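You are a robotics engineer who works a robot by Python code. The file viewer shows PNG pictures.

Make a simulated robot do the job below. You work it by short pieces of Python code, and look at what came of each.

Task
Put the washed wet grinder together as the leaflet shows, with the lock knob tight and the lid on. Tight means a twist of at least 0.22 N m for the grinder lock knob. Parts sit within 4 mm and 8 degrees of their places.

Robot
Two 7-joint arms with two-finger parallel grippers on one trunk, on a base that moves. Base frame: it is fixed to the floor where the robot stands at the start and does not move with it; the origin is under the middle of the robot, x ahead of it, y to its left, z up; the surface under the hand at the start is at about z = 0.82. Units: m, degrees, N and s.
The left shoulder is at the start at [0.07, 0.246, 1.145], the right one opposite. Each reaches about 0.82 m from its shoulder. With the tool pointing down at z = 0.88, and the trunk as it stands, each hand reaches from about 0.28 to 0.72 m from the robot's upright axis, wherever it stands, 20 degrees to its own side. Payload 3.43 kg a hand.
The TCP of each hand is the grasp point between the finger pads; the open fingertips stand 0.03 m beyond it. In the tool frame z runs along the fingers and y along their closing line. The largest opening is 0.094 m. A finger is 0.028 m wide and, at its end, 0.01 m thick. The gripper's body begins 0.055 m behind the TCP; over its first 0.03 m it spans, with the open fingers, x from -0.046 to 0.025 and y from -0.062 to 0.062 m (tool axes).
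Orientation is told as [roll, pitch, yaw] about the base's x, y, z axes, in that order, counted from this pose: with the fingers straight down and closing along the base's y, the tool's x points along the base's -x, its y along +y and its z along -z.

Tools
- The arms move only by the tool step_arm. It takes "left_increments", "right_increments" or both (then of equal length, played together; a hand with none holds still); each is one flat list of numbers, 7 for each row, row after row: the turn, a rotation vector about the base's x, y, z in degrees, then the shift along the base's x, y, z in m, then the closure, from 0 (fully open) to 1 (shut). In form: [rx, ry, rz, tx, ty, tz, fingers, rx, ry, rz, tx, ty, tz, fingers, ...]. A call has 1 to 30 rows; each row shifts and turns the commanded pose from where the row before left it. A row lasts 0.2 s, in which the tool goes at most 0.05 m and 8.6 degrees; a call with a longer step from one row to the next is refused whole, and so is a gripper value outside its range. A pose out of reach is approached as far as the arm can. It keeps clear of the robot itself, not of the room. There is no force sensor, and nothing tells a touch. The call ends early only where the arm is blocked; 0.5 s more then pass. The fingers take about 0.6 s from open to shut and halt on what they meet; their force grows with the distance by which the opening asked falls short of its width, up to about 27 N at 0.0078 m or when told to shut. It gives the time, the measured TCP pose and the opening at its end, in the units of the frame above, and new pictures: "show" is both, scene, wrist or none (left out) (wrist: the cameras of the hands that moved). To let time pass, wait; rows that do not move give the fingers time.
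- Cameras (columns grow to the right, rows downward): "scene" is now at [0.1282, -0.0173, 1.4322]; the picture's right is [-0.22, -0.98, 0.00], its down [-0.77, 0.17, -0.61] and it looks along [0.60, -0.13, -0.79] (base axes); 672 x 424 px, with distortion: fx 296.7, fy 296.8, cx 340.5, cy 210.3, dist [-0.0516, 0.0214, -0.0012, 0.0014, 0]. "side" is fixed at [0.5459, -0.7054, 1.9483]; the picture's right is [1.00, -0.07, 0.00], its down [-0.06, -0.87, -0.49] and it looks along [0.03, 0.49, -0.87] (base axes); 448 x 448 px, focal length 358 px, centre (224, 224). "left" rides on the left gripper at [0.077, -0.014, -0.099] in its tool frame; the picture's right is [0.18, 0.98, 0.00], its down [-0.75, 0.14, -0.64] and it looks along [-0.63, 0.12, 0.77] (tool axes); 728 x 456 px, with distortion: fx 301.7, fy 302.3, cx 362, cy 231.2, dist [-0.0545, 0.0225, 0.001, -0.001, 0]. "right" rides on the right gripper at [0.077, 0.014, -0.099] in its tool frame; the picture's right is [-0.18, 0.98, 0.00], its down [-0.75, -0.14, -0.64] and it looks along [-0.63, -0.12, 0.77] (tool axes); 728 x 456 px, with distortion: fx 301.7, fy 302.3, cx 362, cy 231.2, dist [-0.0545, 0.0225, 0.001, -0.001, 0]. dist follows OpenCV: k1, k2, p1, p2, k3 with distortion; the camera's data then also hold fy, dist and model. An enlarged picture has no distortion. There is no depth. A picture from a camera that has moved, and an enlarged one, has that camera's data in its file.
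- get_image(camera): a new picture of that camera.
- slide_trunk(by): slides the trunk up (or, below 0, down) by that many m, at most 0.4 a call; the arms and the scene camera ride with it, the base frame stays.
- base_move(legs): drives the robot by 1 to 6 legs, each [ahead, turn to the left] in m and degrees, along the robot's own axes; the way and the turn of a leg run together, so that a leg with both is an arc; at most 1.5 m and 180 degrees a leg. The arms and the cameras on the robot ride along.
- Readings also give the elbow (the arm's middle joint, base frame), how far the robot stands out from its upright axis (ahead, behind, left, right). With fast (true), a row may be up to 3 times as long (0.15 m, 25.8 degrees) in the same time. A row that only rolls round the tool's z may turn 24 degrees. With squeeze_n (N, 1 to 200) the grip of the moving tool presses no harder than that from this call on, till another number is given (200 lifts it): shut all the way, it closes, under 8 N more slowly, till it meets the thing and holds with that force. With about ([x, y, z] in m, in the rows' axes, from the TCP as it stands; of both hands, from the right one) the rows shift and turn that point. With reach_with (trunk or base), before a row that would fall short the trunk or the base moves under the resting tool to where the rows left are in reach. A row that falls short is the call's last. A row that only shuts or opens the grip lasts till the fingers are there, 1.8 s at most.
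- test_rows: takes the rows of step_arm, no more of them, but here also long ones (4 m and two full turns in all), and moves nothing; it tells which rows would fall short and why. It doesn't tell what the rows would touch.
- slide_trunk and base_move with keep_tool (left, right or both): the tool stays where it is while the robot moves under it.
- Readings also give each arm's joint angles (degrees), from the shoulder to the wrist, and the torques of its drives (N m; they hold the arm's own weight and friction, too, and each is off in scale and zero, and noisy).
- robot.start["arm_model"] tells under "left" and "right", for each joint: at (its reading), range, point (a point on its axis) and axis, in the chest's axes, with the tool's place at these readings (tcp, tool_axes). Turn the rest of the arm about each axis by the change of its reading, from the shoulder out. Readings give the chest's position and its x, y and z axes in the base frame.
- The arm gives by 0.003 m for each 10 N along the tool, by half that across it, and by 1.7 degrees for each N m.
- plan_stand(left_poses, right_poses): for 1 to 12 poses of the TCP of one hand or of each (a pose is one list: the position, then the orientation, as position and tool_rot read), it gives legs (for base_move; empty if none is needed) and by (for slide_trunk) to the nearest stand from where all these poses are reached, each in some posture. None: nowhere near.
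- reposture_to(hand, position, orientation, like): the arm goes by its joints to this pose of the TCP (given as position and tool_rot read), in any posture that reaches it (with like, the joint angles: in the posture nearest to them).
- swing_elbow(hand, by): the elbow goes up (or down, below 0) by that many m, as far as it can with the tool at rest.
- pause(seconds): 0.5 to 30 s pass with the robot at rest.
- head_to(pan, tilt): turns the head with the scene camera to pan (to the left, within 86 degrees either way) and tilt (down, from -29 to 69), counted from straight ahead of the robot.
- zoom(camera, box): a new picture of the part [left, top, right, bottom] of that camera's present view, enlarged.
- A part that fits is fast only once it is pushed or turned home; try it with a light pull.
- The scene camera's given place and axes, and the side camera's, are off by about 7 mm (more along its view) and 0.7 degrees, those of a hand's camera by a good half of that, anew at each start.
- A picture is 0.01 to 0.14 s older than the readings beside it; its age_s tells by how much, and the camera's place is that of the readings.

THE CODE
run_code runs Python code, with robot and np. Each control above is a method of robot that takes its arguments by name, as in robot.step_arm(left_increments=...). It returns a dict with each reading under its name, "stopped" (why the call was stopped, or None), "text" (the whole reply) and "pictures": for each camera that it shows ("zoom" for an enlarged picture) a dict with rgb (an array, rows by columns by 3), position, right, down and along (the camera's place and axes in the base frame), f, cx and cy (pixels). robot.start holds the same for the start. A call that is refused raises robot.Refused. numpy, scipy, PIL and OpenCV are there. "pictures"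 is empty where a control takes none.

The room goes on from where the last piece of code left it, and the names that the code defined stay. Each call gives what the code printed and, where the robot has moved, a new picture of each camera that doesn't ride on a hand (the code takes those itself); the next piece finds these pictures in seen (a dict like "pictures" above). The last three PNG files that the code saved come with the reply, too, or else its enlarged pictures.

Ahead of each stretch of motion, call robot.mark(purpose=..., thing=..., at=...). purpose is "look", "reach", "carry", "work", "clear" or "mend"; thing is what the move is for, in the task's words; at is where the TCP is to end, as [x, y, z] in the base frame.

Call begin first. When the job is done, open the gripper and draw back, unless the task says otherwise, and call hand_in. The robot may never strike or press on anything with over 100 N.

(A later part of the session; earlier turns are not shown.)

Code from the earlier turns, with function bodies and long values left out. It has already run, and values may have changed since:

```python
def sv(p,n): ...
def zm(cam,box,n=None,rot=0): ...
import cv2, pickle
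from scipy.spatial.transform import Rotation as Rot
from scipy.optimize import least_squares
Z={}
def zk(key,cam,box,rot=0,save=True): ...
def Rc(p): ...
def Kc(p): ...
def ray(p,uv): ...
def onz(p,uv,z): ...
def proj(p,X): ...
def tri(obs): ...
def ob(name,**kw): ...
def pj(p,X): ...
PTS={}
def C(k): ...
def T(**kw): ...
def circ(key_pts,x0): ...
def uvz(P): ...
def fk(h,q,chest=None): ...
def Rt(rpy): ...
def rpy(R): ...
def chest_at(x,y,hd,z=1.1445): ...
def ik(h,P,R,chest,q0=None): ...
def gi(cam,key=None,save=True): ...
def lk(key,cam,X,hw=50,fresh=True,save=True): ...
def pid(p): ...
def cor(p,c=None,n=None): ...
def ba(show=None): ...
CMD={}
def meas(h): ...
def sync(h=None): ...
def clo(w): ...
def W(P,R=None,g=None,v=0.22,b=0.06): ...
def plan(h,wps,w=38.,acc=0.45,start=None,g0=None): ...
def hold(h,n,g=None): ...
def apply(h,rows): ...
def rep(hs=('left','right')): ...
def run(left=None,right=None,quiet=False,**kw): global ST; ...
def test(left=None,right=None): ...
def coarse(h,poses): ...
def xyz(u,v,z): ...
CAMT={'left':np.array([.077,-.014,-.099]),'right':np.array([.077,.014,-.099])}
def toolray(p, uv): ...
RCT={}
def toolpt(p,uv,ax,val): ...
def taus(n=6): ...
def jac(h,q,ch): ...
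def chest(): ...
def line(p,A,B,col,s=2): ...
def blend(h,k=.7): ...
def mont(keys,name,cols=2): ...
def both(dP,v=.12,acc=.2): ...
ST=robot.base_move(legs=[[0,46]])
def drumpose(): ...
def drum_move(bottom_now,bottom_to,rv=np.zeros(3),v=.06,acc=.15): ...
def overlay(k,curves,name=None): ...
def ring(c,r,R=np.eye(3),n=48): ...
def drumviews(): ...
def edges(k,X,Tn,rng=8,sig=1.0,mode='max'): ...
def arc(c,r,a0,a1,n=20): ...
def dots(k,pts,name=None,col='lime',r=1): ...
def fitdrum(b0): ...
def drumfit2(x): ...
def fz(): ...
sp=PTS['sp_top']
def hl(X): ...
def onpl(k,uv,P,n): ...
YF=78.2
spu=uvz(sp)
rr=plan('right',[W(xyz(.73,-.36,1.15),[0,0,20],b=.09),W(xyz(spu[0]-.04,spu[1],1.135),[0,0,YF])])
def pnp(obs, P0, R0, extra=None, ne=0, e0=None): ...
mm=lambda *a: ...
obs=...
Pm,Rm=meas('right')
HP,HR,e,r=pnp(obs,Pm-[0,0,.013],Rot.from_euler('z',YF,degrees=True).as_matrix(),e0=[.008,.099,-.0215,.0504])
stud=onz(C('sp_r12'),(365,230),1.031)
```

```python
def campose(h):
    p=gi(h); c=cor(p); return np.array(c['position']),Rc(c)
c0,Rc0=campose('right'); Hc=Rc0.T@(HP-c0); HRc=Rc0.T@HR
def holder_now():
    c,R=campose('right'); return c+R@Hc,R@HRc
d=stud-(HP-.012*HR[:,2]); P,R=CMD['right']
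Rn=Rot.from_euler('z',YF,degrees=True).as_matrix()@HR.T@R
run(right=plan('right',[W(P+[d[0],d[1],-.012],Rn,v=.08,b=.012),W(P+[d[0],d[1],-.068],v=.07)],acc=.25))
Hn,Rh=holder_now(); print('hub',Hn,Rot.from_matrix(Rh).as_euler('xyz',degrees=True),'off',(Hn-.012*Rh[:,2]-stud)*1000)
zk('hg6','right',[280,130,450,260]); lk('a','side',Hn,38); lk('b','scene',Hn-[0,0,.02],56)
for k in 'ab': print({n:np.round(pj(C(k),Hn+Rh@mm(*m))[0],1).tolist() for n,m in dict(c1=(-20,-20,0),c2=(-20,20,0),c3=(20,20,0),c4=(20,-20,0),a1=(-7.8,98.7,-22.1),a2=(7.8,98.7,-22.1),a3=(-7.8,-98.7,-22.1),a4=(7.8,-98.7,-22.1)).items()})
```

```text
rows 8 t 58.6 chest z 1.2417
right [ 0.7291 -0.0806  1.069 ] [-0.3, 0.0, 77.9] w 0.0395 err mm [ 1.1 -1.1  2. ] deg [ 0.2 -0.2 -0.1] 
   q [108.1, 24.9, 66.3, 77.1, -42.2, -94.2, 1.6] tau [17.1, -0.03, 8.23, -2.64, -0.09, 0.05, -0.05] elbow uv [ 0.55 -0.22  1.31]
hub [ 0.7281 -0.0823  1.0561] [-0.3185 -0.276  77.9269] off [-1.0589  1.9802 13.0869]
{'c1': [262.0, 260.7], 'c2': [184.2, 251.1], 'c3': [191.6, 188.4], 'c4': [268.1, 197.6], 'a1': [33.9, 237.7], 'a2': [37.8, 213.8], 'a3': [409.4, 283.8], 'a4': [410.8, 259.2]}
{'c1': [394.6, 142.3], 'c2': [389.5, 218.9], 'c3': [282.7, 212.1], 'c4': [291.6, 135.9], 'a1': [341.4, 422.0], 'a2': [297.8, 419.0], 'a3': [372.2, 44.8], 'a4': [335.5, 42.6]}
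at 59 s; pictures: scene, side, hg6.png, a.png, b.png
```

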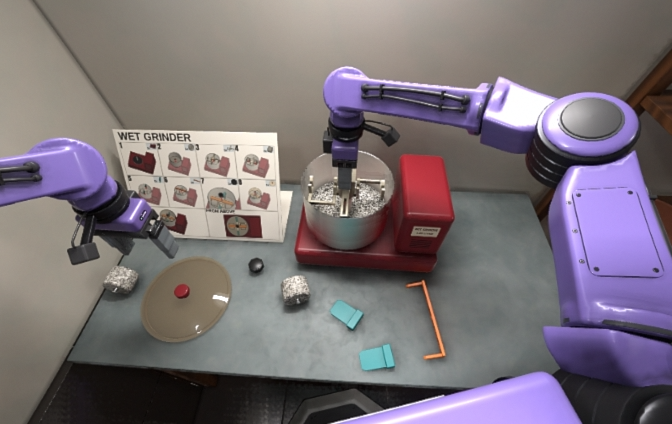

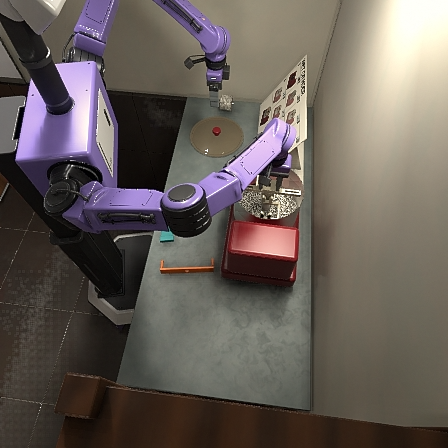

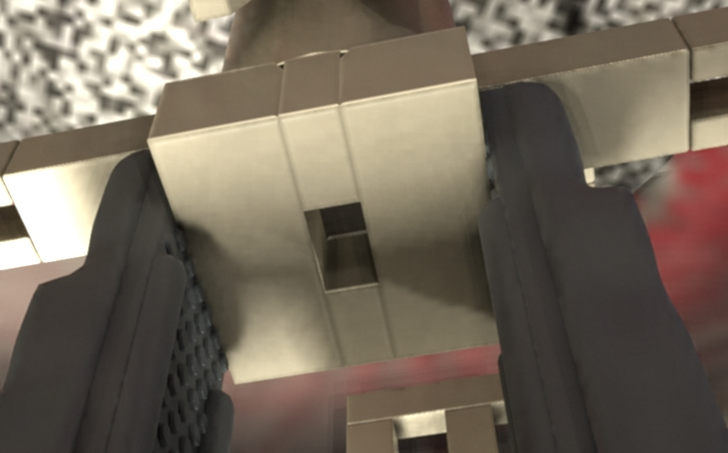

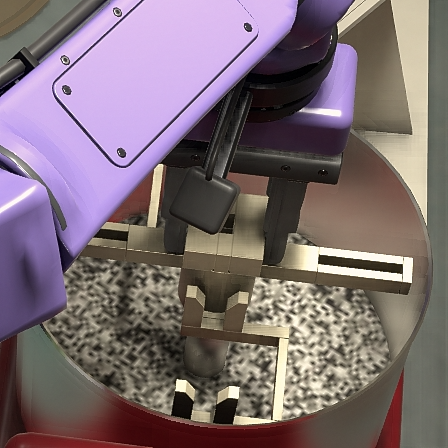

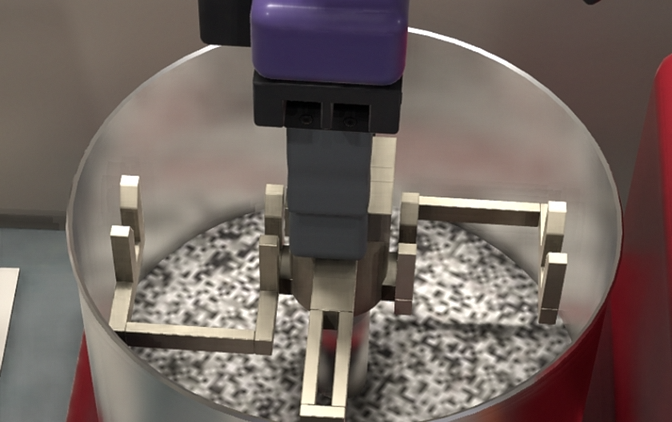

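```python
def rectify(p,c,z,half=.11,res=.0004):
    n=int(2*half/res); g=(np.arange(n)-n/2)*res; Xg,Yg=np.meshgrid(c[0]+g,c[1]+g)
    uv=pj(p,np.stack([Xg.ravel(),Yg.ravel(),np.full(Xg.size,z)],1)).reshape(n,n,2).astype(np.float32)
    gray=cv2.cvtColor(np.asarray(p['rgb']),cv2.COLOR_RGB2GRAY).astype(np.float32)
    return cv2.remap(gray,uv[...,0],uv[...,1],cv2.INTER_CUBIC,borderValue=0),g
def floor_matches(pa,pb,c,z,ps=20,sr=12,thr=.85):
    A,g=rectify(pa,c,z);B,_=rectify(pb,c,z); out=[]
    for i in range(ps+sr,len(g)-ps-sr,16):
        for j in range(ps+sr,len(g)-ps-sr,16):
            if np.hypot(g[i],g[j])>.093: continue
            a=A[i-ps:i+ps,j-ps:j+ps]; b=B[i-ps-sr:i+ps+sr,j-ps-sr:j+ps+sr]
            if a.min()<=0 or b.min()<=0: continue
            hp=lambda m: m-cv2.GaussianBlur(m,(0,0),6)
            r=cv2.matchTemplate(hp(b),hp(a),cv2.TM_CCOEFF_NORMED); y,x=np.unravel_index(r.argmax(),r.shape)
            if r.max()<thr or not(0<y<2*sr and 0<x<2*sr): continue
            dx=.5*(r[y,x-1]-r[y,x+1])/(r[y,x-1]-2*r[y,x]+r[y,x+1]); dy=.5*(r[y-1,x]-r[y+1,x])/(r[y-1,x]-2*r[y,x]+r[y+1,x])
            out.append([c[0]+g[j],c[1]+g[i],(x-sr+dx)*.0004,(y-sr+dy)*.0004])
    return np.array(out)
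def relock(pa,pb,z,c=None,verbose=True,thr=.85):
    # correct pb's pose so that its view of the granite floor agrees with pa's (both already corrected)
    c=sp if c is None else c
    M=floor_matches(pa,pb,c,z,thr=thr); XA=np.c_[M[:,:2],np.full(len(M),z)]; uvb=pj(pb,XA+np.c_[M[:,2:],np.zeros(len(M))])
    def mk(n):
        q=dict(pb); R2=Rot.from_rotvec(n[3:]).as_matrix()@Rc(pb); q['position']=pb['position']+n[:3]; q['right'],q['down'],q['along']=R2.T; return q
    sc=pb['f']/302
    s=least_squares(lambda n: np.r_[((pj(mk(n),XA)-uvb)/(.25*sc)).ravel(),n[:3]/.001,n[3:]/np.radians(.12)],np.zeros(6),x_scale=.001,loss='cauchy')
    if verbose: print('matches',len(M),'median shift mm',np.median(M[:,2:],0)*1000,'fix',s.x[:3]*1000,np.degrees(s.x[3:]),'rms',np.median(np.abs(s.fun[:-6])))
    return mk(s.x)
gi('right','R13')
for z in (.921,.923,.925):
    q=relock(C('R12'),C('R13'),z); Hn=q['position']+Rc(q)@Hc; Rh=Rc(q)@HRc; print(z,'off',(Hn-.012*Rh[:,2]-stud)*1000)
```

```text
matches 182 median shift mm [-1.0295  0.9322] fix [ 1.4364 -0.6406 -0.8354] [-0.0221  0.0981 -0.028 ] rms 0.18343645721421134
0.921 off [ 0.1969  1.2758 12.17  ]
matches 180 median shift mm [-0.8027  0.8416] fix [ 1.2415 -0.5383 -0.3878] [-0.0451  0.1064 -0.0279] rms 0.15411234182995515
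0.923 off [-0.0161  1.3278 12.585 ]
matches 184 median shift mm [-0.5658  0.7448] fix [ 0.9149 -0.7413 -0.0312] [ 0.0034  0.0835 -0.028 ] rms 0.17695581649467293
0.925 off [-0.2925  1.2309 13.0135]
at 59 s; pictures: R13.png
```

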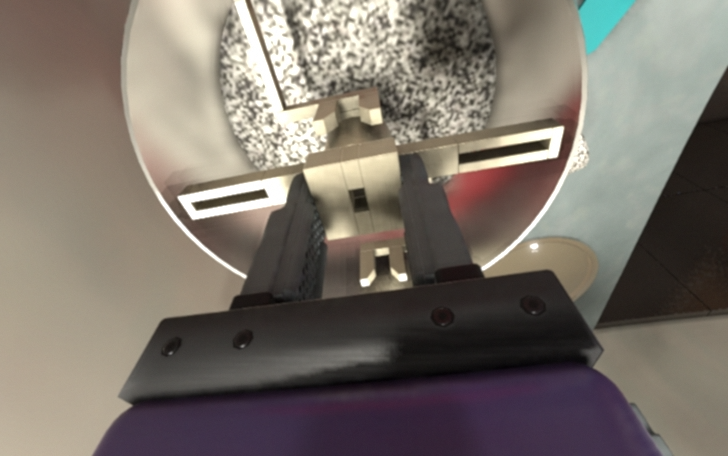

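```python
P,R=CMD['right']
def fz1(h):
    J=jac(h,ST[h+'_joint angles'],chest()); return round(float(J[2]@np.array(ST[h+'_joint torques'])/(J[2]@J[2])),1)
f0=fz1('right')
run(right=plan('right',[W(P+[0,-.001,-.008],v=.03,b=.003),W(P+[0,-.001,-.028],v=.025)],acc=.15)); print(f0,fz1('right'))
zk('hg7','right',[280,130,450,260]); print(holder_now()[0])
```

```text
rows 7 t 60.6 chest z 1.2417
right [ 0.7295 -0.0803  1.0392] [-0.3, 0.0, 77.9] w 0.0395 err mm [1.5 0.2 0.2] deg [ 0.2 -0.2 -0.1] 
   q [105.7, 24.6, 64.8, 77.1, -45.2, -90.2, 0.2] tau [17.65, 0.46, 8.16, -2.93, 0.09, -0.07, -0.06] elbow uv [ 0.55 -0.22  1.3 ]
30.7 31.7
[ 0.7294 -0.0831  1.0279]
at 61 s; pictures: scene, side, hg7.png
```

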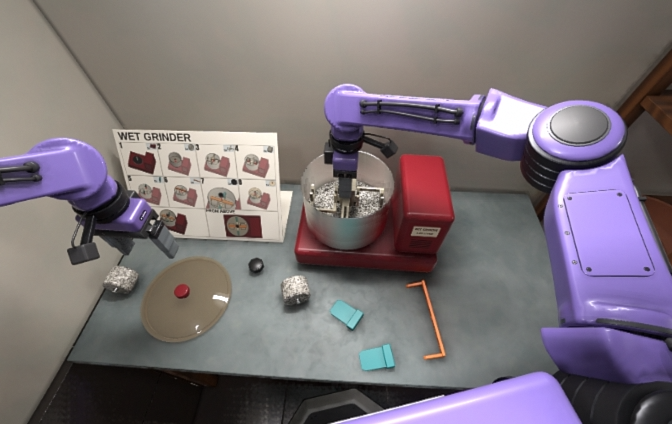

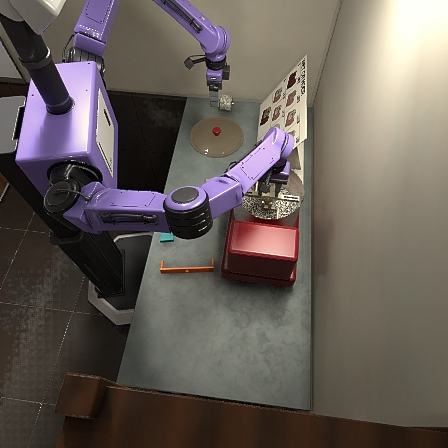

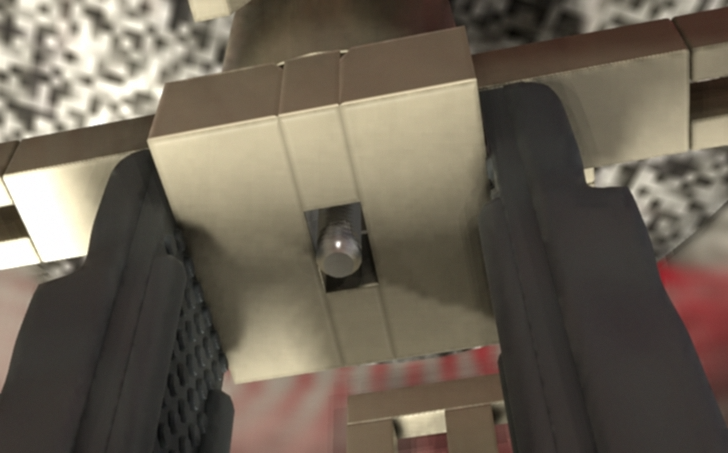

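```python
P,R=CMD['right']
run(right=plan('right',[W(P+[0,0,-.019],v=.025)],acc=.15)); print(fz1('right'),holder_now()[0]); zk('hg8','right',[280,130,450,260])
if fz1('right')>26:
    P,R=CMD['right']; run(right=plan('right',[W(P+[0,0,-.006],v=.015)],acc=.15)); print(fz1('right'),holder_now()[0]); zk('hg9','right',[280,130,450,260])
```

```text
rows 5 t 62.0 chest z 1.241
right [ 0.729  -0.0812  1.0213] [-0.5, 0.1, 77.8] w 0.0395 err mm [ 1.  -0.7  1.3] deg [ 0.1 -0.4 -0.2] 
   q [103.4, 24.6, 65.2, 77.0, -47.6, -88.8, 0.1] tau [16.98, -0.24, 8.05, -1.83, 0.12, 0.04, -0.07] elbow uv [ 0.55 -0.22  1.29]
30.4 [ 0.7285 -0.0827  1.0086]
rows 3 t 62.8 chest z 1.2406
right [ 0.7293 -0.0799  1.0186] [-0.6, 0.1, 77.8] w 0.0395 err mm [1.3 0.6 4.6] deg [ 0.1 -0.5 -0.2] 
   q [103.0, 24.4, 65.0, 76.5, -47.9, -88.3, -0.4] tau [13.2, -0.85, 5.37, -1.54, 0.14, 0.19, -0.02] elbow uv [ 0.56 -0.22  1.29]
22.9 [ 0.7281 -0.0837  1.0066]
at 63 s; pictures: scene, side, hg8.png, hg9.png
```

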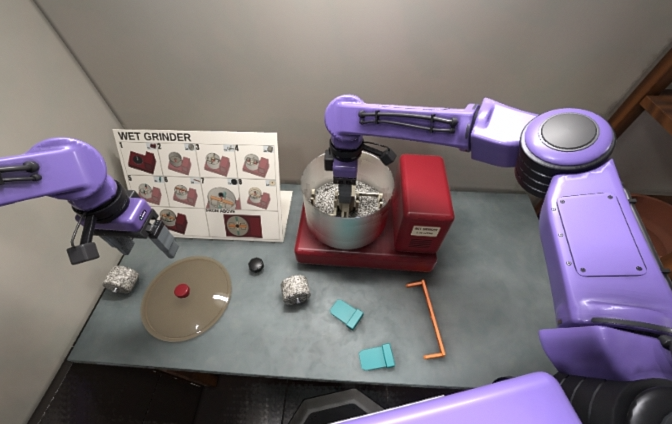

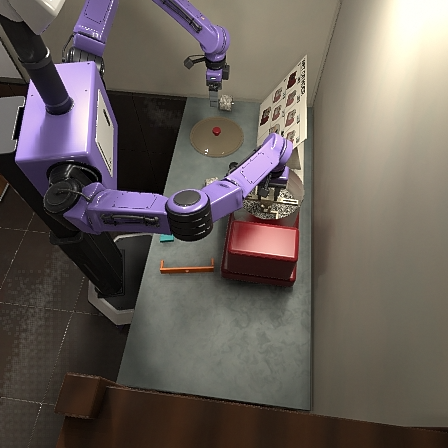

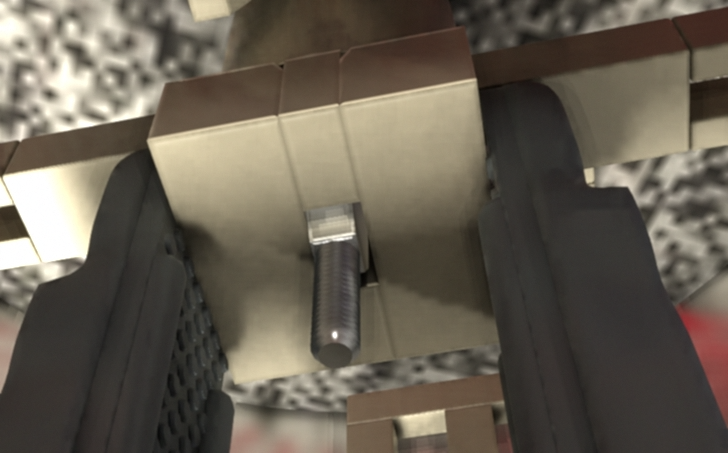

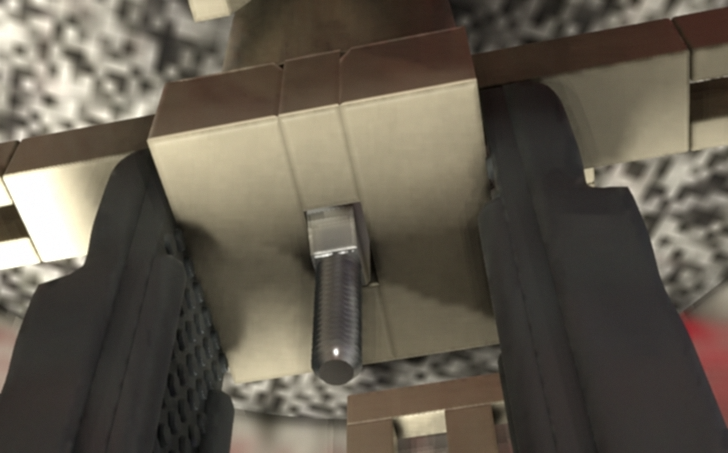

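```python
HUB,RHUB=holder_now(); print(HUB,Rot.from_matrix(RHUB).as_euler('xyz',degrees=True))
hb0=np.array([PTS[k] for k in ('hubBL','hubBR','hubTL','hubTR')]).mean(0)
for a,b in [((162,102),(560,407)),((176,113),(541,390)),((164,113),(559,388))]:
    X,e=T(h_sc11=a,h_r10=b); print(hl(X),e)
zk('f1','right',[200,0,400,125])
lk('s_sc12','scene',[.558,.064,.852],50); lk('s_l12','left',[.558,.064,.852],62)
```

```text
[ 0.7281 -0.0837  1.0066] [-0.3791 -0.3587 77.9072]
[ 88.   41.9 -54. ] [0.1 0.1]
[ 81.1  36.9 -54. ] [0.1 0.1]
[ 82.   42.1 -55. ] [0.2 0.2]
at 63 s; pictures: f1.png, s_sc12.png, s_l12.png
```

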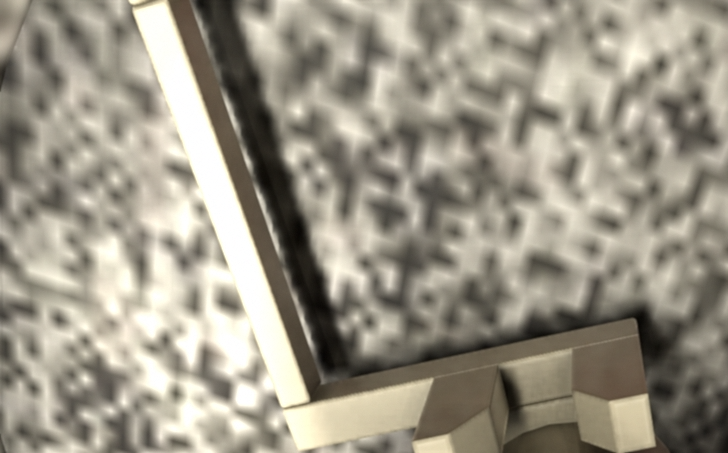

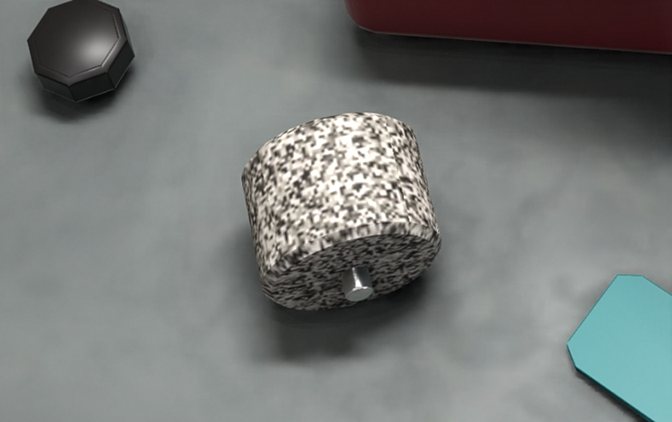

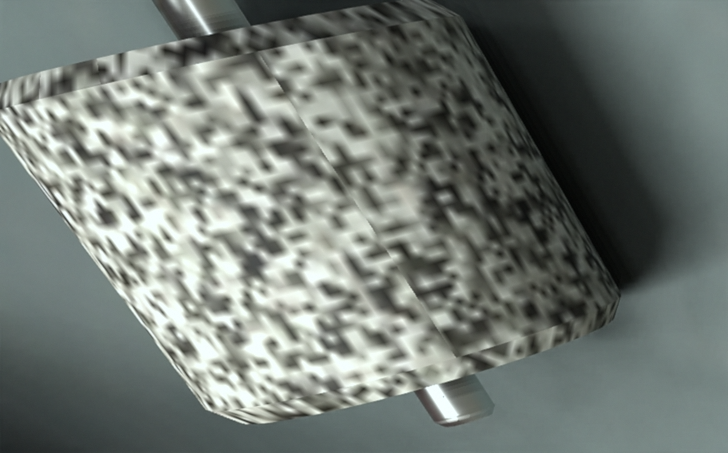

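```python
pn,e1=T(s_sc12=(359,294),s_sd=(78,331),s_r=(264,84)); pf,e2=T(s_l12=(466,415),s_sd=(227,304)); print(pn,e1,pf,e2,np.linalg.norm(pf-pn))
s1=(pn+pf)/2; y1=np.degrees(np.arctan2(*(pf-pn)[[1,0]])); print(s1,y1)
robot.mark(purpose='clear',thing='stone holder',at=[float(x) for x in CMD['right'][0]+[0,0,.07]])
run(right=hold('right',1,clo(.056)),quiet=True)
robot.mark(purpose='reach',thing='first stone',at=[float(s1[0]),float(s1[1]),float(s1[2]+.024)])
P,R=CMD['right']
rr=plan('right',[W(P+[0,0,.05],v=.15,b=0),W(P+[-.005,.003,.085],b=.03),W([s1[0]+.01,s1[1]-.01,1.09],[0,0,y1+8],clo(.08),b=.07),W([s1[0],s1[1],.95],[0,0,y1],clo(.086))])
test(right=rr); run(right=rr)
lk('s_r13','right',s1,100); lk('hd_sc','scene',HUB-[0,0,.02],56); lk('hd_sd','side',HUB-[0,0,.02],40)
```

```text
[0.5254 0.0586 0.8532] [0.3 0.2 0.3] [0.5889 0.068  0.854 ] [1.2 1.2] 0.0642849123402611
[0.5572 0.0633 0.8536] 8.409337981298806
16 rows: every row is in reach
rows 16 t 67.7 chest z 1.2415
right [0.5584 0.0637 0.9517] [-0.2, 0.0, 8.6] w 0.0853 err mm [1.2 0.4 1.7] deg [-0.2 -0.   0.2] 
   q [115.5, -1.4, 48.4, 96.5, -46.3, -57.9, 88.5] tau [13.0, 4.07, 6.08, -3.1, -0.07, 0.03, -0.03] elbow uv [ 0.52 -0.09  1.35]
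at 68 s; pictures: scene, side, s_r13.png, hd_sc.png, hd_sd.png
```

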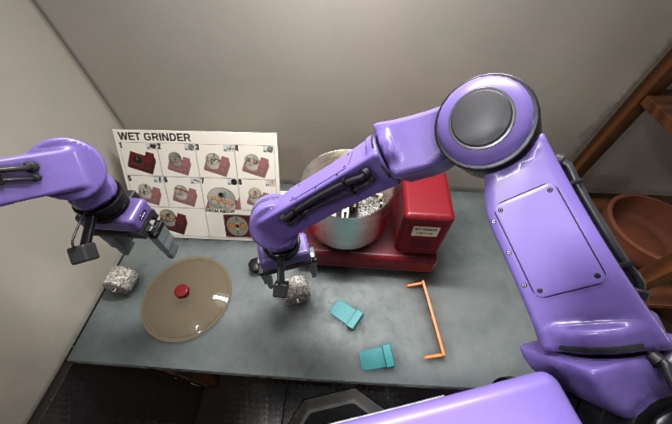

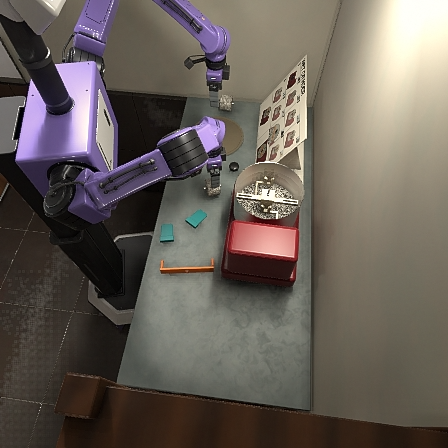

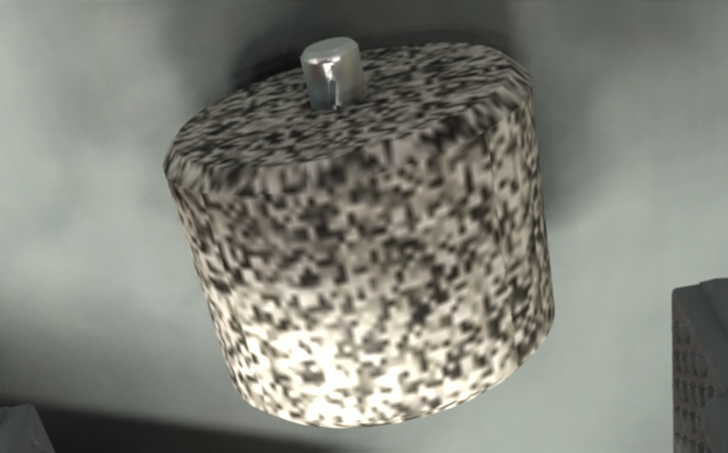

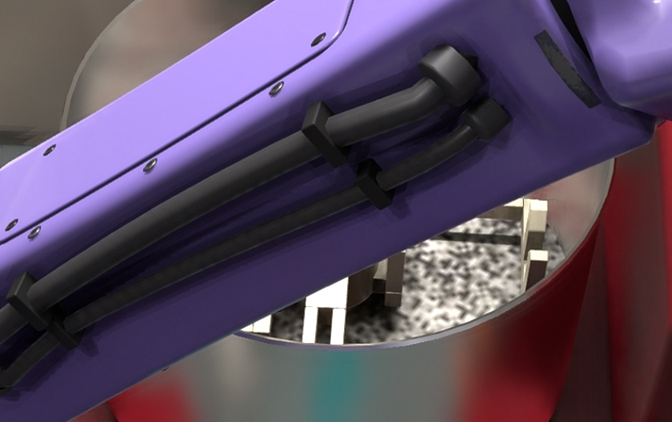

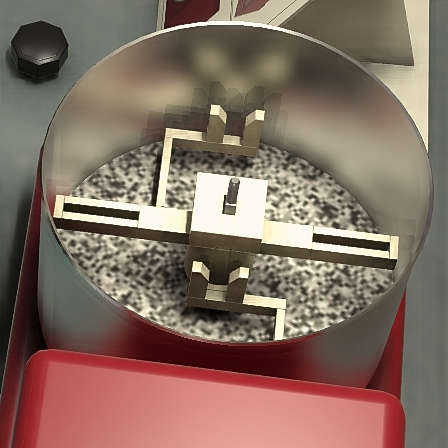

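```python
def stone_curves(c,R,r=.0315,hl_=.0205,pin=.032):
    # R: columns axis, side, up
    Rr=np.array([R[:,1],R[:,2],R[:,0]]).T; cv=[]
    for s in (-1,1):
        cv+=[(ring(c+s*hl_*R[:,0],r,Rr,60),'lime'),(ring(c+s*pin*R[:,0],.0035,Rr,12),'red'),(ring(c+s*.023*R[:,0],.029,Rr,40),'cyan')]
    return cv
Rz_=lambda a: Rot.from_euler('z',a,degrees=True).as_matrix()
overlay('s_r13',stone_curves(s1,Rz_(y1)))
print(T(s_sc12=(359,294),s_r13=(329,46),s_sd=(78,331)))
for n,m,uv in [('a1',(-7.8,98.7,-22.1),None),('a2',(7.8,98.7,-22.1),None),('a3',(-7.8,-98.7,-22.1),None),('a4',(7.8,-98.7,-22.1),None),('c1',(-20,-20,0),0),('c2',(-20,20,0),0),('c3',(20,20,0),0),('c4',(20,-20,0),0)]: print(n,pj(C('hd_sd'),np.r_[sp[:2],1.0062]+Rz_(78)@mm(*m)))
```

```text
(array([0.5253, 0.059 , 0.8525]), array([0.2, 0.2, 0.2]))
a1 [[ 53.3386 216.7079]]
a2 [[ 56.8162 194.4955]]
a3 [[396.5748 260.1764]]
a4 [[397.8431 237.4266]]
c1 [[262.0294 239.4635]]
c2 [[190.9146 230.4659]]
c3 [[197.6541 172.3515]]
c4 [[267.5813 181.0619]]
at 68 s; pictures: s_r13.png
```

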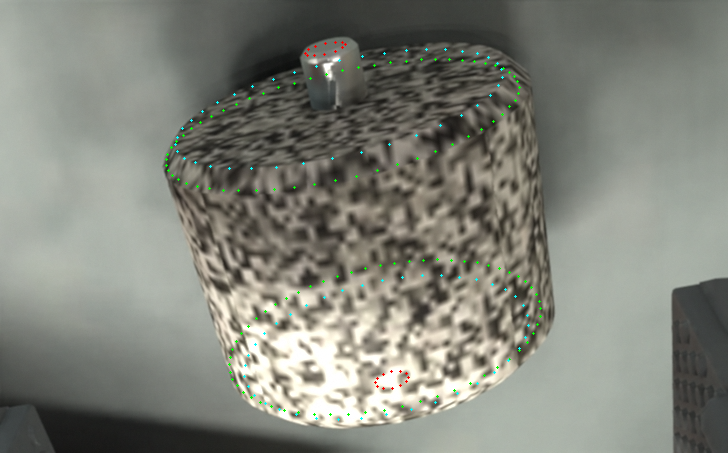

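```python
def tcp_cam(h):
    p=gi(h); R=Rc(p)@RCT[h].T; return np.array(p['position'])-R@CAMT[h],R
def blend2(h,k=.85):
    P1,R1=meas(h);P2,R2=tcp_cam(h); P=(P1+P2)/2; Pc,Rc_=CMD[h]
    rv=(Rot.from_matrix(R1@Rc_.T).as_rotvec()+Rot.from_matrix(R2@Rc_.T).as_rotvec())/2
    print(h,'reading-cmd',np.round((P1-Pc)*1000,1),'cam-cmd',np.round((P2-Pc)*1000,1),np.round(np.degrees(rv),2))
    CMD[h]=(Pc+k*(P-Pc),Rot.from_rotvec(.6*rv).as_matrix()@Rc_)
s1=np.array([.5578,.0643,.853]); blend2('right')
run(right=plan('right',[W([s1[0],s1[1],.92],[0,0,y1],b=.02,v=.12),W([s1[0],s1[1],.8765],v=.08)]))
run(right=hold('right',1,1.)); zk('sg0','right',[230,60,500,280],save=False)
robot.mark(purpose='carry',thing='first stone',at=[float(x) for x in np.r_[sp[:2],.983]+Rz_(78)@mm(-56,0,0)])
if ST['right_width']>.058:
    run(right=plan('right',[W([s1[0],s1[1],.93],v=.12)]))
zk('sg1','right',[230,60,500,280],save=False); mont(['sg0','sg1'],'m.png')
```

```text
right reading-cmd [1.2 0.4 1.7] cam-cmd [1.1 0.4 1.6] [-0.26  0.05  0.12]
rows 6 t 69.5 chest z 1.2419
right [0.5553 0.0658 0.8759] [-0.2, 0.1, 8.6] w 0.0853 err mm [-2.5  1.5 -0.6] deg [-0.2  0.1  0.2] 
   q [106.5, -6.5, 42.8, 90.5, -53.0, -50.6, 88.5] tau [14.13, 2.18, 5.14, -2.51, -0.09, 0.03, 0.03] elbow uv [ 0.52 -0.07  1.3 ]
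rows 1 t 70.4 chest z 1.2419
right [0.5554 0.0656 0.8758] [0.0, 0.0, 8.2] w 0.0654 err mm [-2.4  1.3 -0.7] deg [-0.  -0.  -0.2] 
   q [106.6, -6.5, 42.7, 90.7, -53.1, -50.2, 88.6] tau [14.26, 2.1, 5.29, -2.9, -0.17, 0.03, -0.04] elbow uv [ 0.52 -0.07  1.3 ]
rows 4 t 71.8 chest z 1.2422
right [0.557  0.0634 0.9306] [0.1, 0.0, 8.4] w 0.0654 err mm [-0.8 -0.9  0.6] deg [ 0.1  0.  -0. ] 
   q [113.9, -3.0, 46.5, 95.6, -47.6, -54.9, 88.2] tau [15.09, 4.22, 6.72, -3.64, -0.03, 0.02, 0.01] elbow uv [ 0.52 -0.09  1.34]
at 72 s; pictures: scene, side, m.png
```

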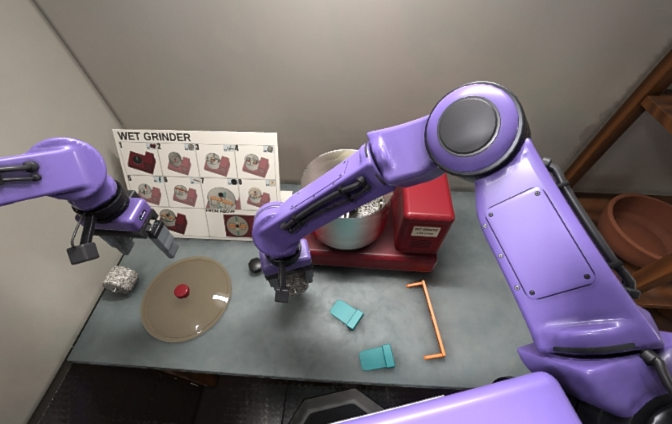

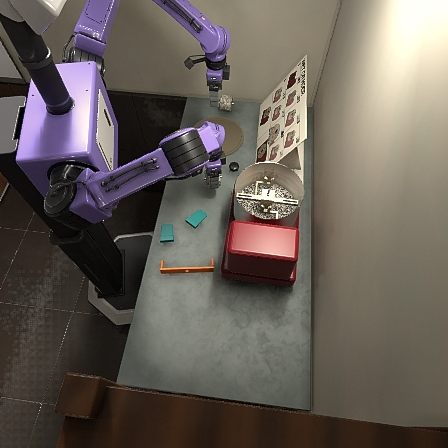

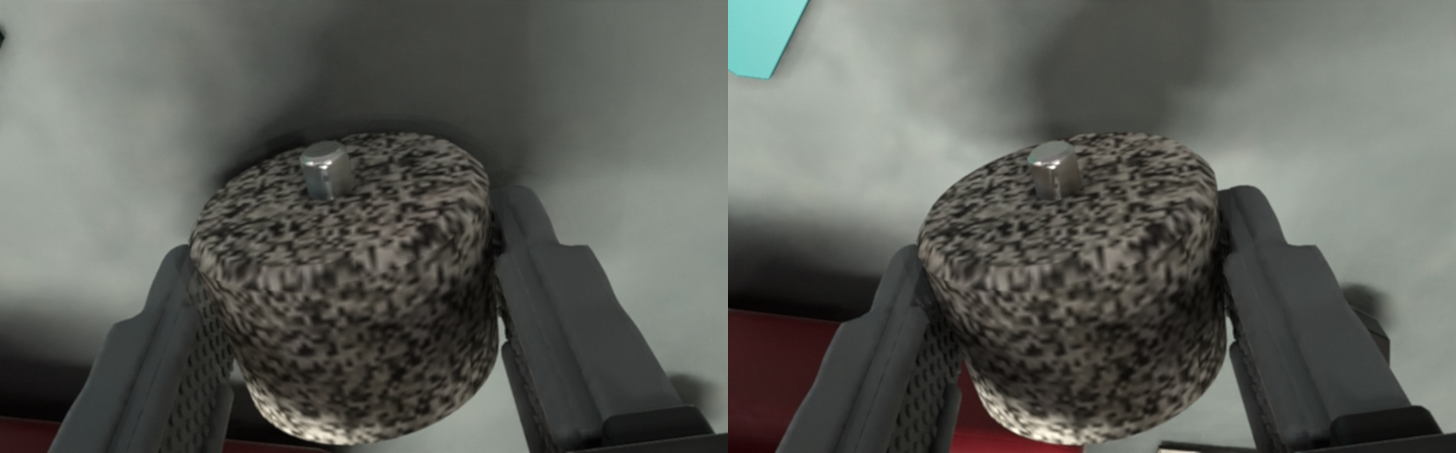

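```python
for z in (.022,.023,.024): print(toolpt(Z['sg1'],(323,149),2,z))
cr=np.r_[sp[:2],0]+Rz_(78)@mm(-56,0,0); print(cr)
rr=plan('right',[W([s1[0]+.005,s1[1]-.01,1.12],[0,0,25],b=.06),W([cr[0],cr[1],1.12],[0,0,78],b=.025),W([cr[0],cr[1],1.065],v=.1)])
test(right=rr); run(right=rr)
gi('right','R14'); zk('sg2','right',[230,0,500,200]); lk('a','scene',cr+[0,0,1.0],56)
```

```text
[ 0.0314 -0.0001  0.022 ]
[ 0.031  -0.0002  0.023 ]
[ 0.0306 -0.0004  0.024 ]
[ 0.7175 -0.1391  0.    ]
17 rows: every row is in reach
rows 17 t 76.0 chest z 1.2423
right [ 0.7159 -0.1411  1.0645] [0.1, -0.1, 78.1] w 0.0654 err mm [-1.6 -2.  -0.5] deg [0.1 0.1 0.1] 
   q [109.3, 35.8, 65.4, 85.5, -44.7, -94.1, -0.9] tau [18.32, -0.03, 9.51, -2.53, 0.0, 0.0, 0.01] elbow uv [ 0.54 -0.27  1.31]
at 76 s; pictures: scene, side, R14.png, sg2.png, a.png
```

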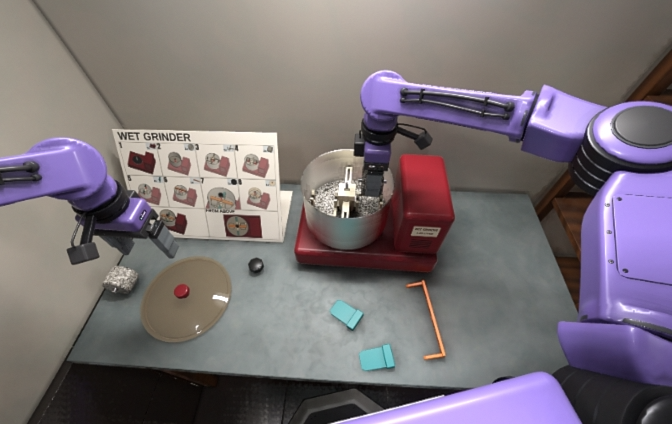

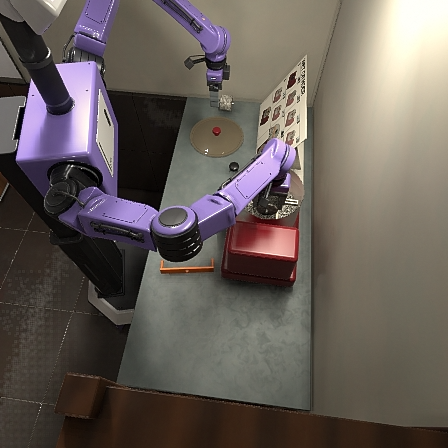

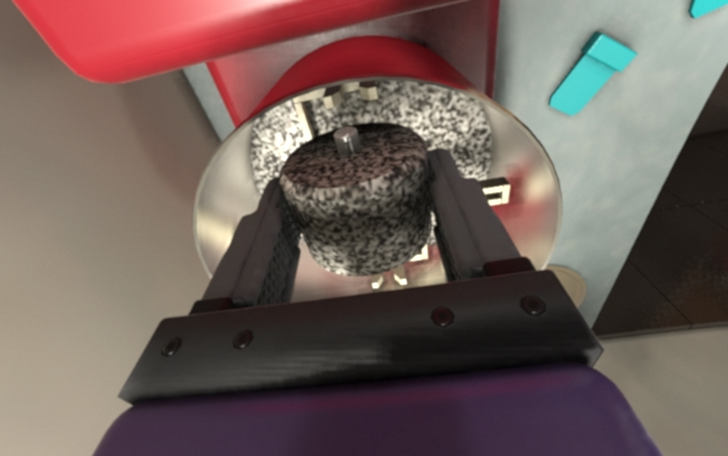

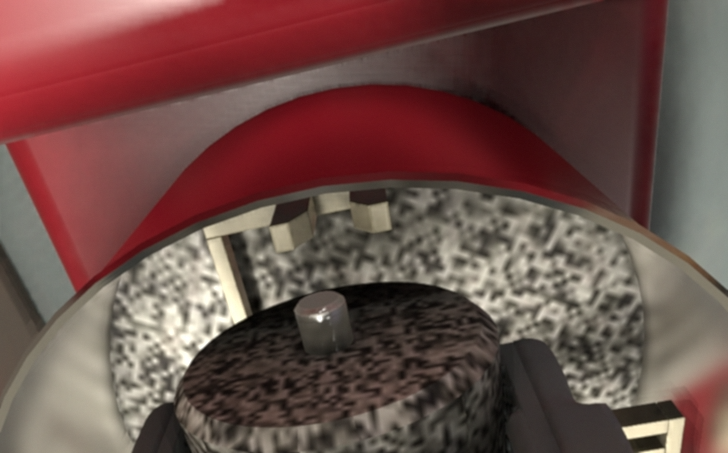

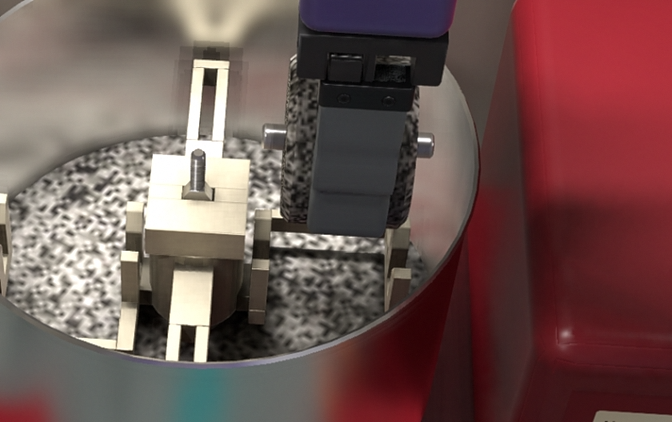

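```python
def hubf(X): return np.round((np.array(X)-np.r_[sp[:2],1.0062])@Rz_(78)*1000,1)
zax=meas('right')[0][2]-.023
fa=onz(C('sg2'),(282,236),.981); fb=onz(C('sg2'),(380,217),.981); pin=onz(C('sg2'),(319,302),zax)
print('forks',hubf(fa),hubf(fb),'pin',hubf(pin))
print('scene: stud',hubf(onz(C('a'),(198,153),1.031)),'pins',hubf(onz(C('a'),(263,135),zax)),hubf(onz(C('a'),(435,146),zax)))
print('tcp',hubf(meas('right')[0]))
```

```text
forks [-84.6 -11.9 -25.2] [-84.2  14.6 -25.2] pin [-88.1   1.2  35.3]
scene: stud [ 0.6  0.2 24.8] pins [-24.2  -1.6  35.3] [-90.6  -1.2  35.3]
tcp [-58.3   1.2  58.3]
at 76 s; pictures: none, as the robot has not moved
```

```python
P,R=CMD['right']; d=Rz_(78)@mm(1,0,0); f0=fz1('right')
run(right=plan('right',[W(P+d+[0,0,-.02],v=.08,b=.01),W(P+d+[0,0,-.05],v=.08,b=0),W(P+d+[0,0,-.074],v=.04)],acc=.25)); print(f0,fz1('right'),hubf(meas('right')[0]))
zk('sg3','right',[230,30,500,230]); lk('a','scene',cr+[0,0,.98],56)
```

```text
rows 8 t 78.0 chest z 1.2409
right [ 0.7158 -0.1383  0.9922] [0.1, -0.1, 78.0] w 0.0654 err mm [-1.9 -0.1  1.2] deg [0.1 0.1 0. ] 
   q [101.8, 34.5, 63.7, 84.3, -52.9, -85.2, -3.5] tau [17.7, -0.42, 9.34, -1.61, -0.02, 0.04, -0.04] elbow uv [ 0.55 -0.27  1.28]
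33.9 33.1 [-55.5   1.9 -14. ]
at 78 s; pictures: scene, side, sg3.png, a.png
```

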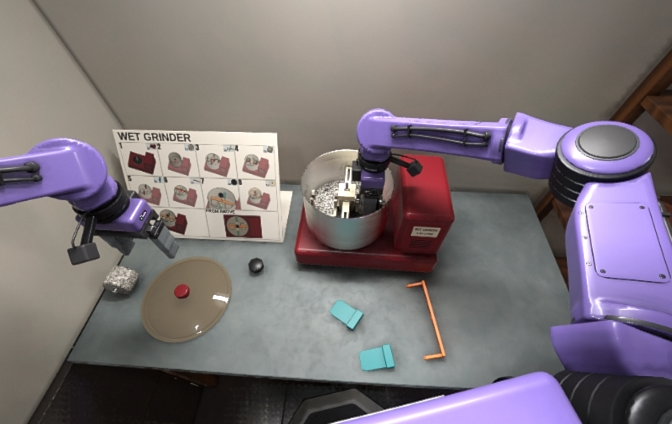

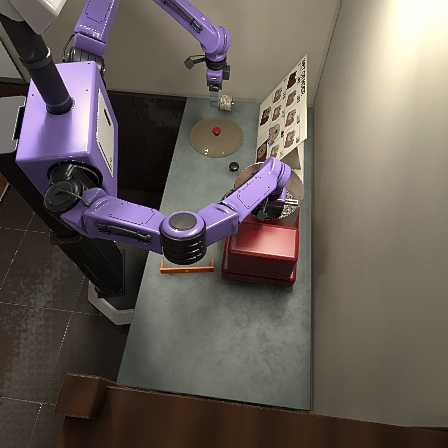

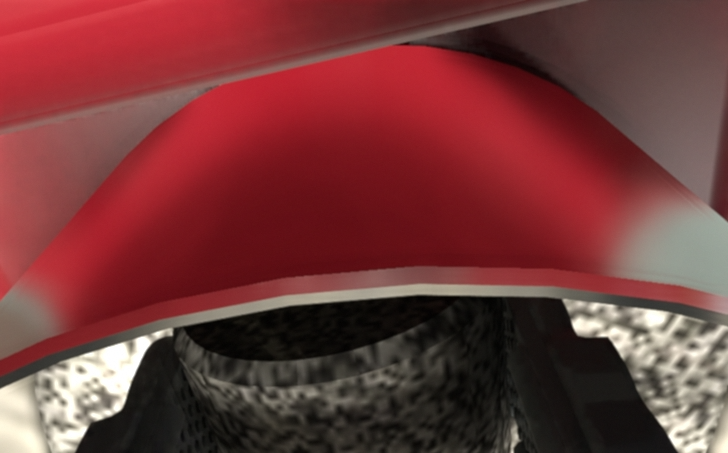

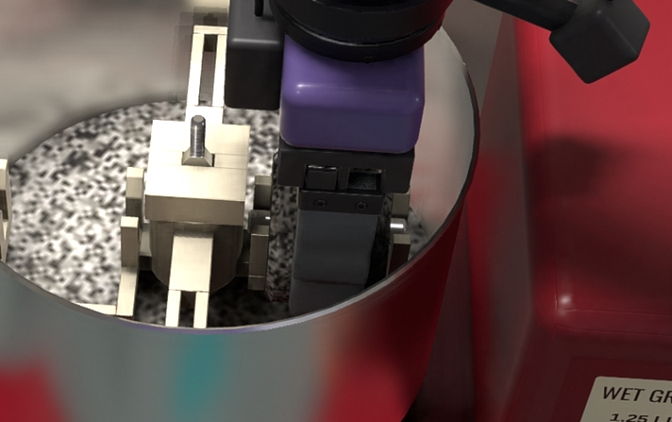

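```python
P,R=CMD['right']
run(right=plan('right',[W(P+Rz_(78)@mm(-.5,-.5,0)+[0,0,-.0085],v=.025)],acc=.2)); print(fz1('right'),hubf(meas('right')[0]))
P,R=CMD['right']
robot.mark(purpose='clear',thing='first stone',at=[float(x) for x in P+[0,0,.1]])
run(right=np.vstack([hold('right',1,clo(.068)),hold('right',1,clo(.076))]))
lk('a','scene',cr+[0,0,.98],56); zk('sg4','right',[230,130,500,300])
```

```text
rows 3 t 79.0 chest z 1.2409
right [ 0.7158 -0.1393  0.9819] [0.1, -0.1, 78.0] w 0.0654 err mm [-2.3 -0.6 -0.6] deg [0.1 0.1 0. ] 
   q [100.9, 34.3, 63.3, 84.0, -53.8, -83.9, -4.1] tau [18.7, 0.23, 9.54, -1.83, 0.05, -0.02, 0.01] elbow uv [ 0.55 -0.27  1.28]
34.8 [-56.5   1.7 -24.3]
rows 2 t 80.5 chest z 1.2413
right [ 0.7137 -0.1381  0.9834] [0.0, -0.2, 78.0] w 0.0758 err mm [-4.4  0.6  0.9] deg [ 0.2 -0.   0. ] 
   q [101.0, 34.3, 63.2, 84.0, -53.8, -83.8, -4.0] tau [15.59, -0.74, 8.14, -2.19, -0.04, -0.01, -0.09] elbow uv [ 0.55 -0.27  1.28]
at 81 s; pictures: scene, side, a.png, sg4.png
```

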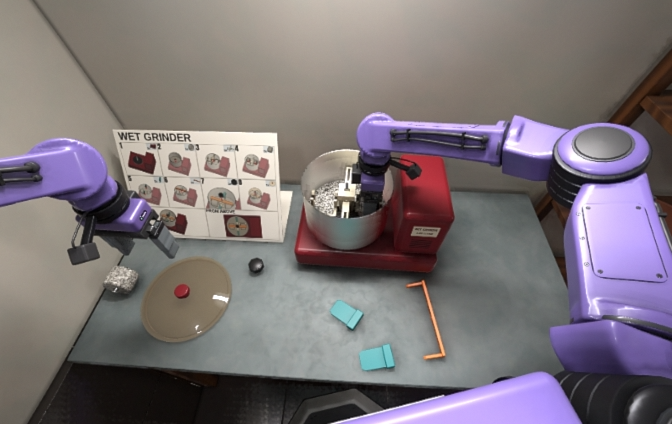

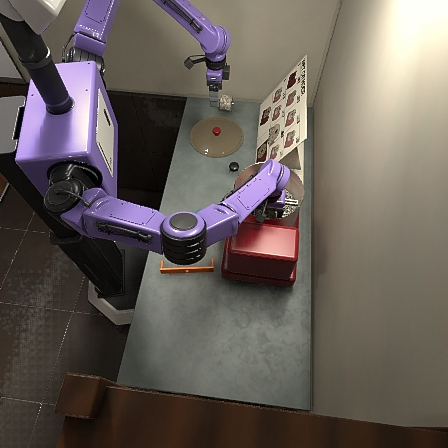

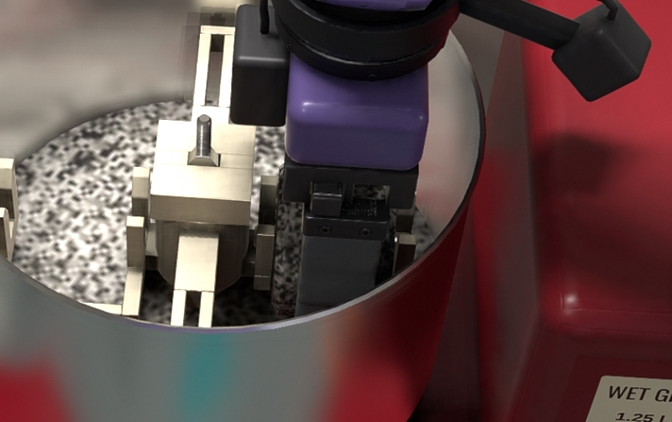

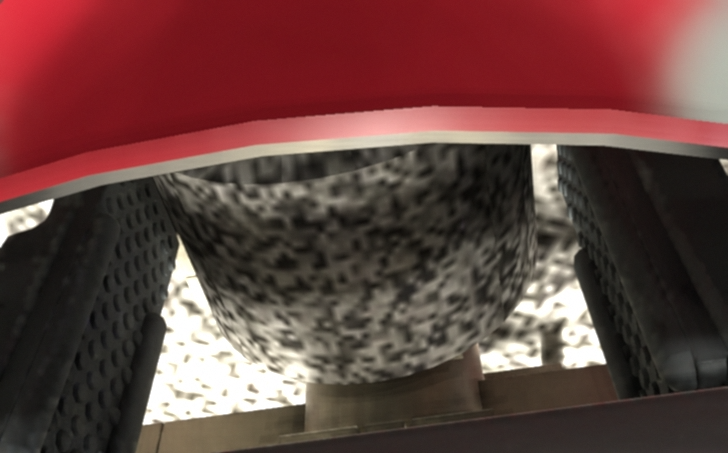

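```python
s2=(PTS['s2_pn']+PTS['s2_pf'])/2; y2=np.degrees(np.arctan2(*(PTS['s2_pf']-PTS['s2_pn'])[[1,0]])); s2[2]=.853; print(s2,y2)
R2=Rt([14,0,y2]); 
blend2('left'); 
P,R=CMD['right']
robot.mark(purpose='reach',thing='second stone',at=[float(x) for x in s2-.0235*R2[:,2]])
rr=plan('right',[W(P+[0,0,.03],v=.08,b=0),W(P+[0,0,.075],v=.15,b=0),W(P+[-.004,0,.13],b=.035),W(xyz(.52,-.14,1.17),[0,0,0],clo(.04))])
rl=plan('left',[W(s2-.15*R2[:,2],R2,clo(.077),b=.05,v=.15),W(s2-.09*R2[:,2],v=.1)])
test(left=rl,right=rr); run(left=rl,right=rr)
lk('s_l14','left',s2,100); overlay('s_l14',stone_curves(s2,Rz_(y2),r=.0325,hl_=.021)); gi('left','L14'); lk('a','scene',HUB-[0,0,.02],56)
```

```text
[0.638  0.5044 0.853 ] -10.872759446208132
left reading-cmd [-2.6  0.7 -2.5] cam-cmd [-1.8 -1.1 -2.4] [ 0.18 -0.01 -0.08]
18 rows: every row is in reach
rows 18 t 84.8 chest z 1.2416
left [0.6349 0.4848 0.9424] [13.8, 0.2, -11.1] w 0.077 err mm [1.1 1.8 2.1] deg [-0.2  0.2 -0.2] 
   q [124.6, 43.9, 15.5, 88.5, -57.8, -56.9, 26.0] tau [14.84, -5.09, 5.41, -3.42, -0.09, -0.15, -0.05] elbow uv [0.28 0.52 1.34]
right [ 0.4822 -0.2344  1.1683] [-0.4, -0.3, -0.3] w 0.0403 err mm [-2.8 -0.3 -1.7] deg [-0.4 -0.3 -0.3] 
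   q [152.4, 77.5, 51.4, 138.3, -25.1, -119.2, 102.8] tau [6.93, -7.16, 6.05, -3.24, 0.09, -0.02, -0.06] elbow uv [ 0.39 -0.45  1.31]
at 85 s; pictures: scene, side, s_l14.png, L14.png, a.png
```

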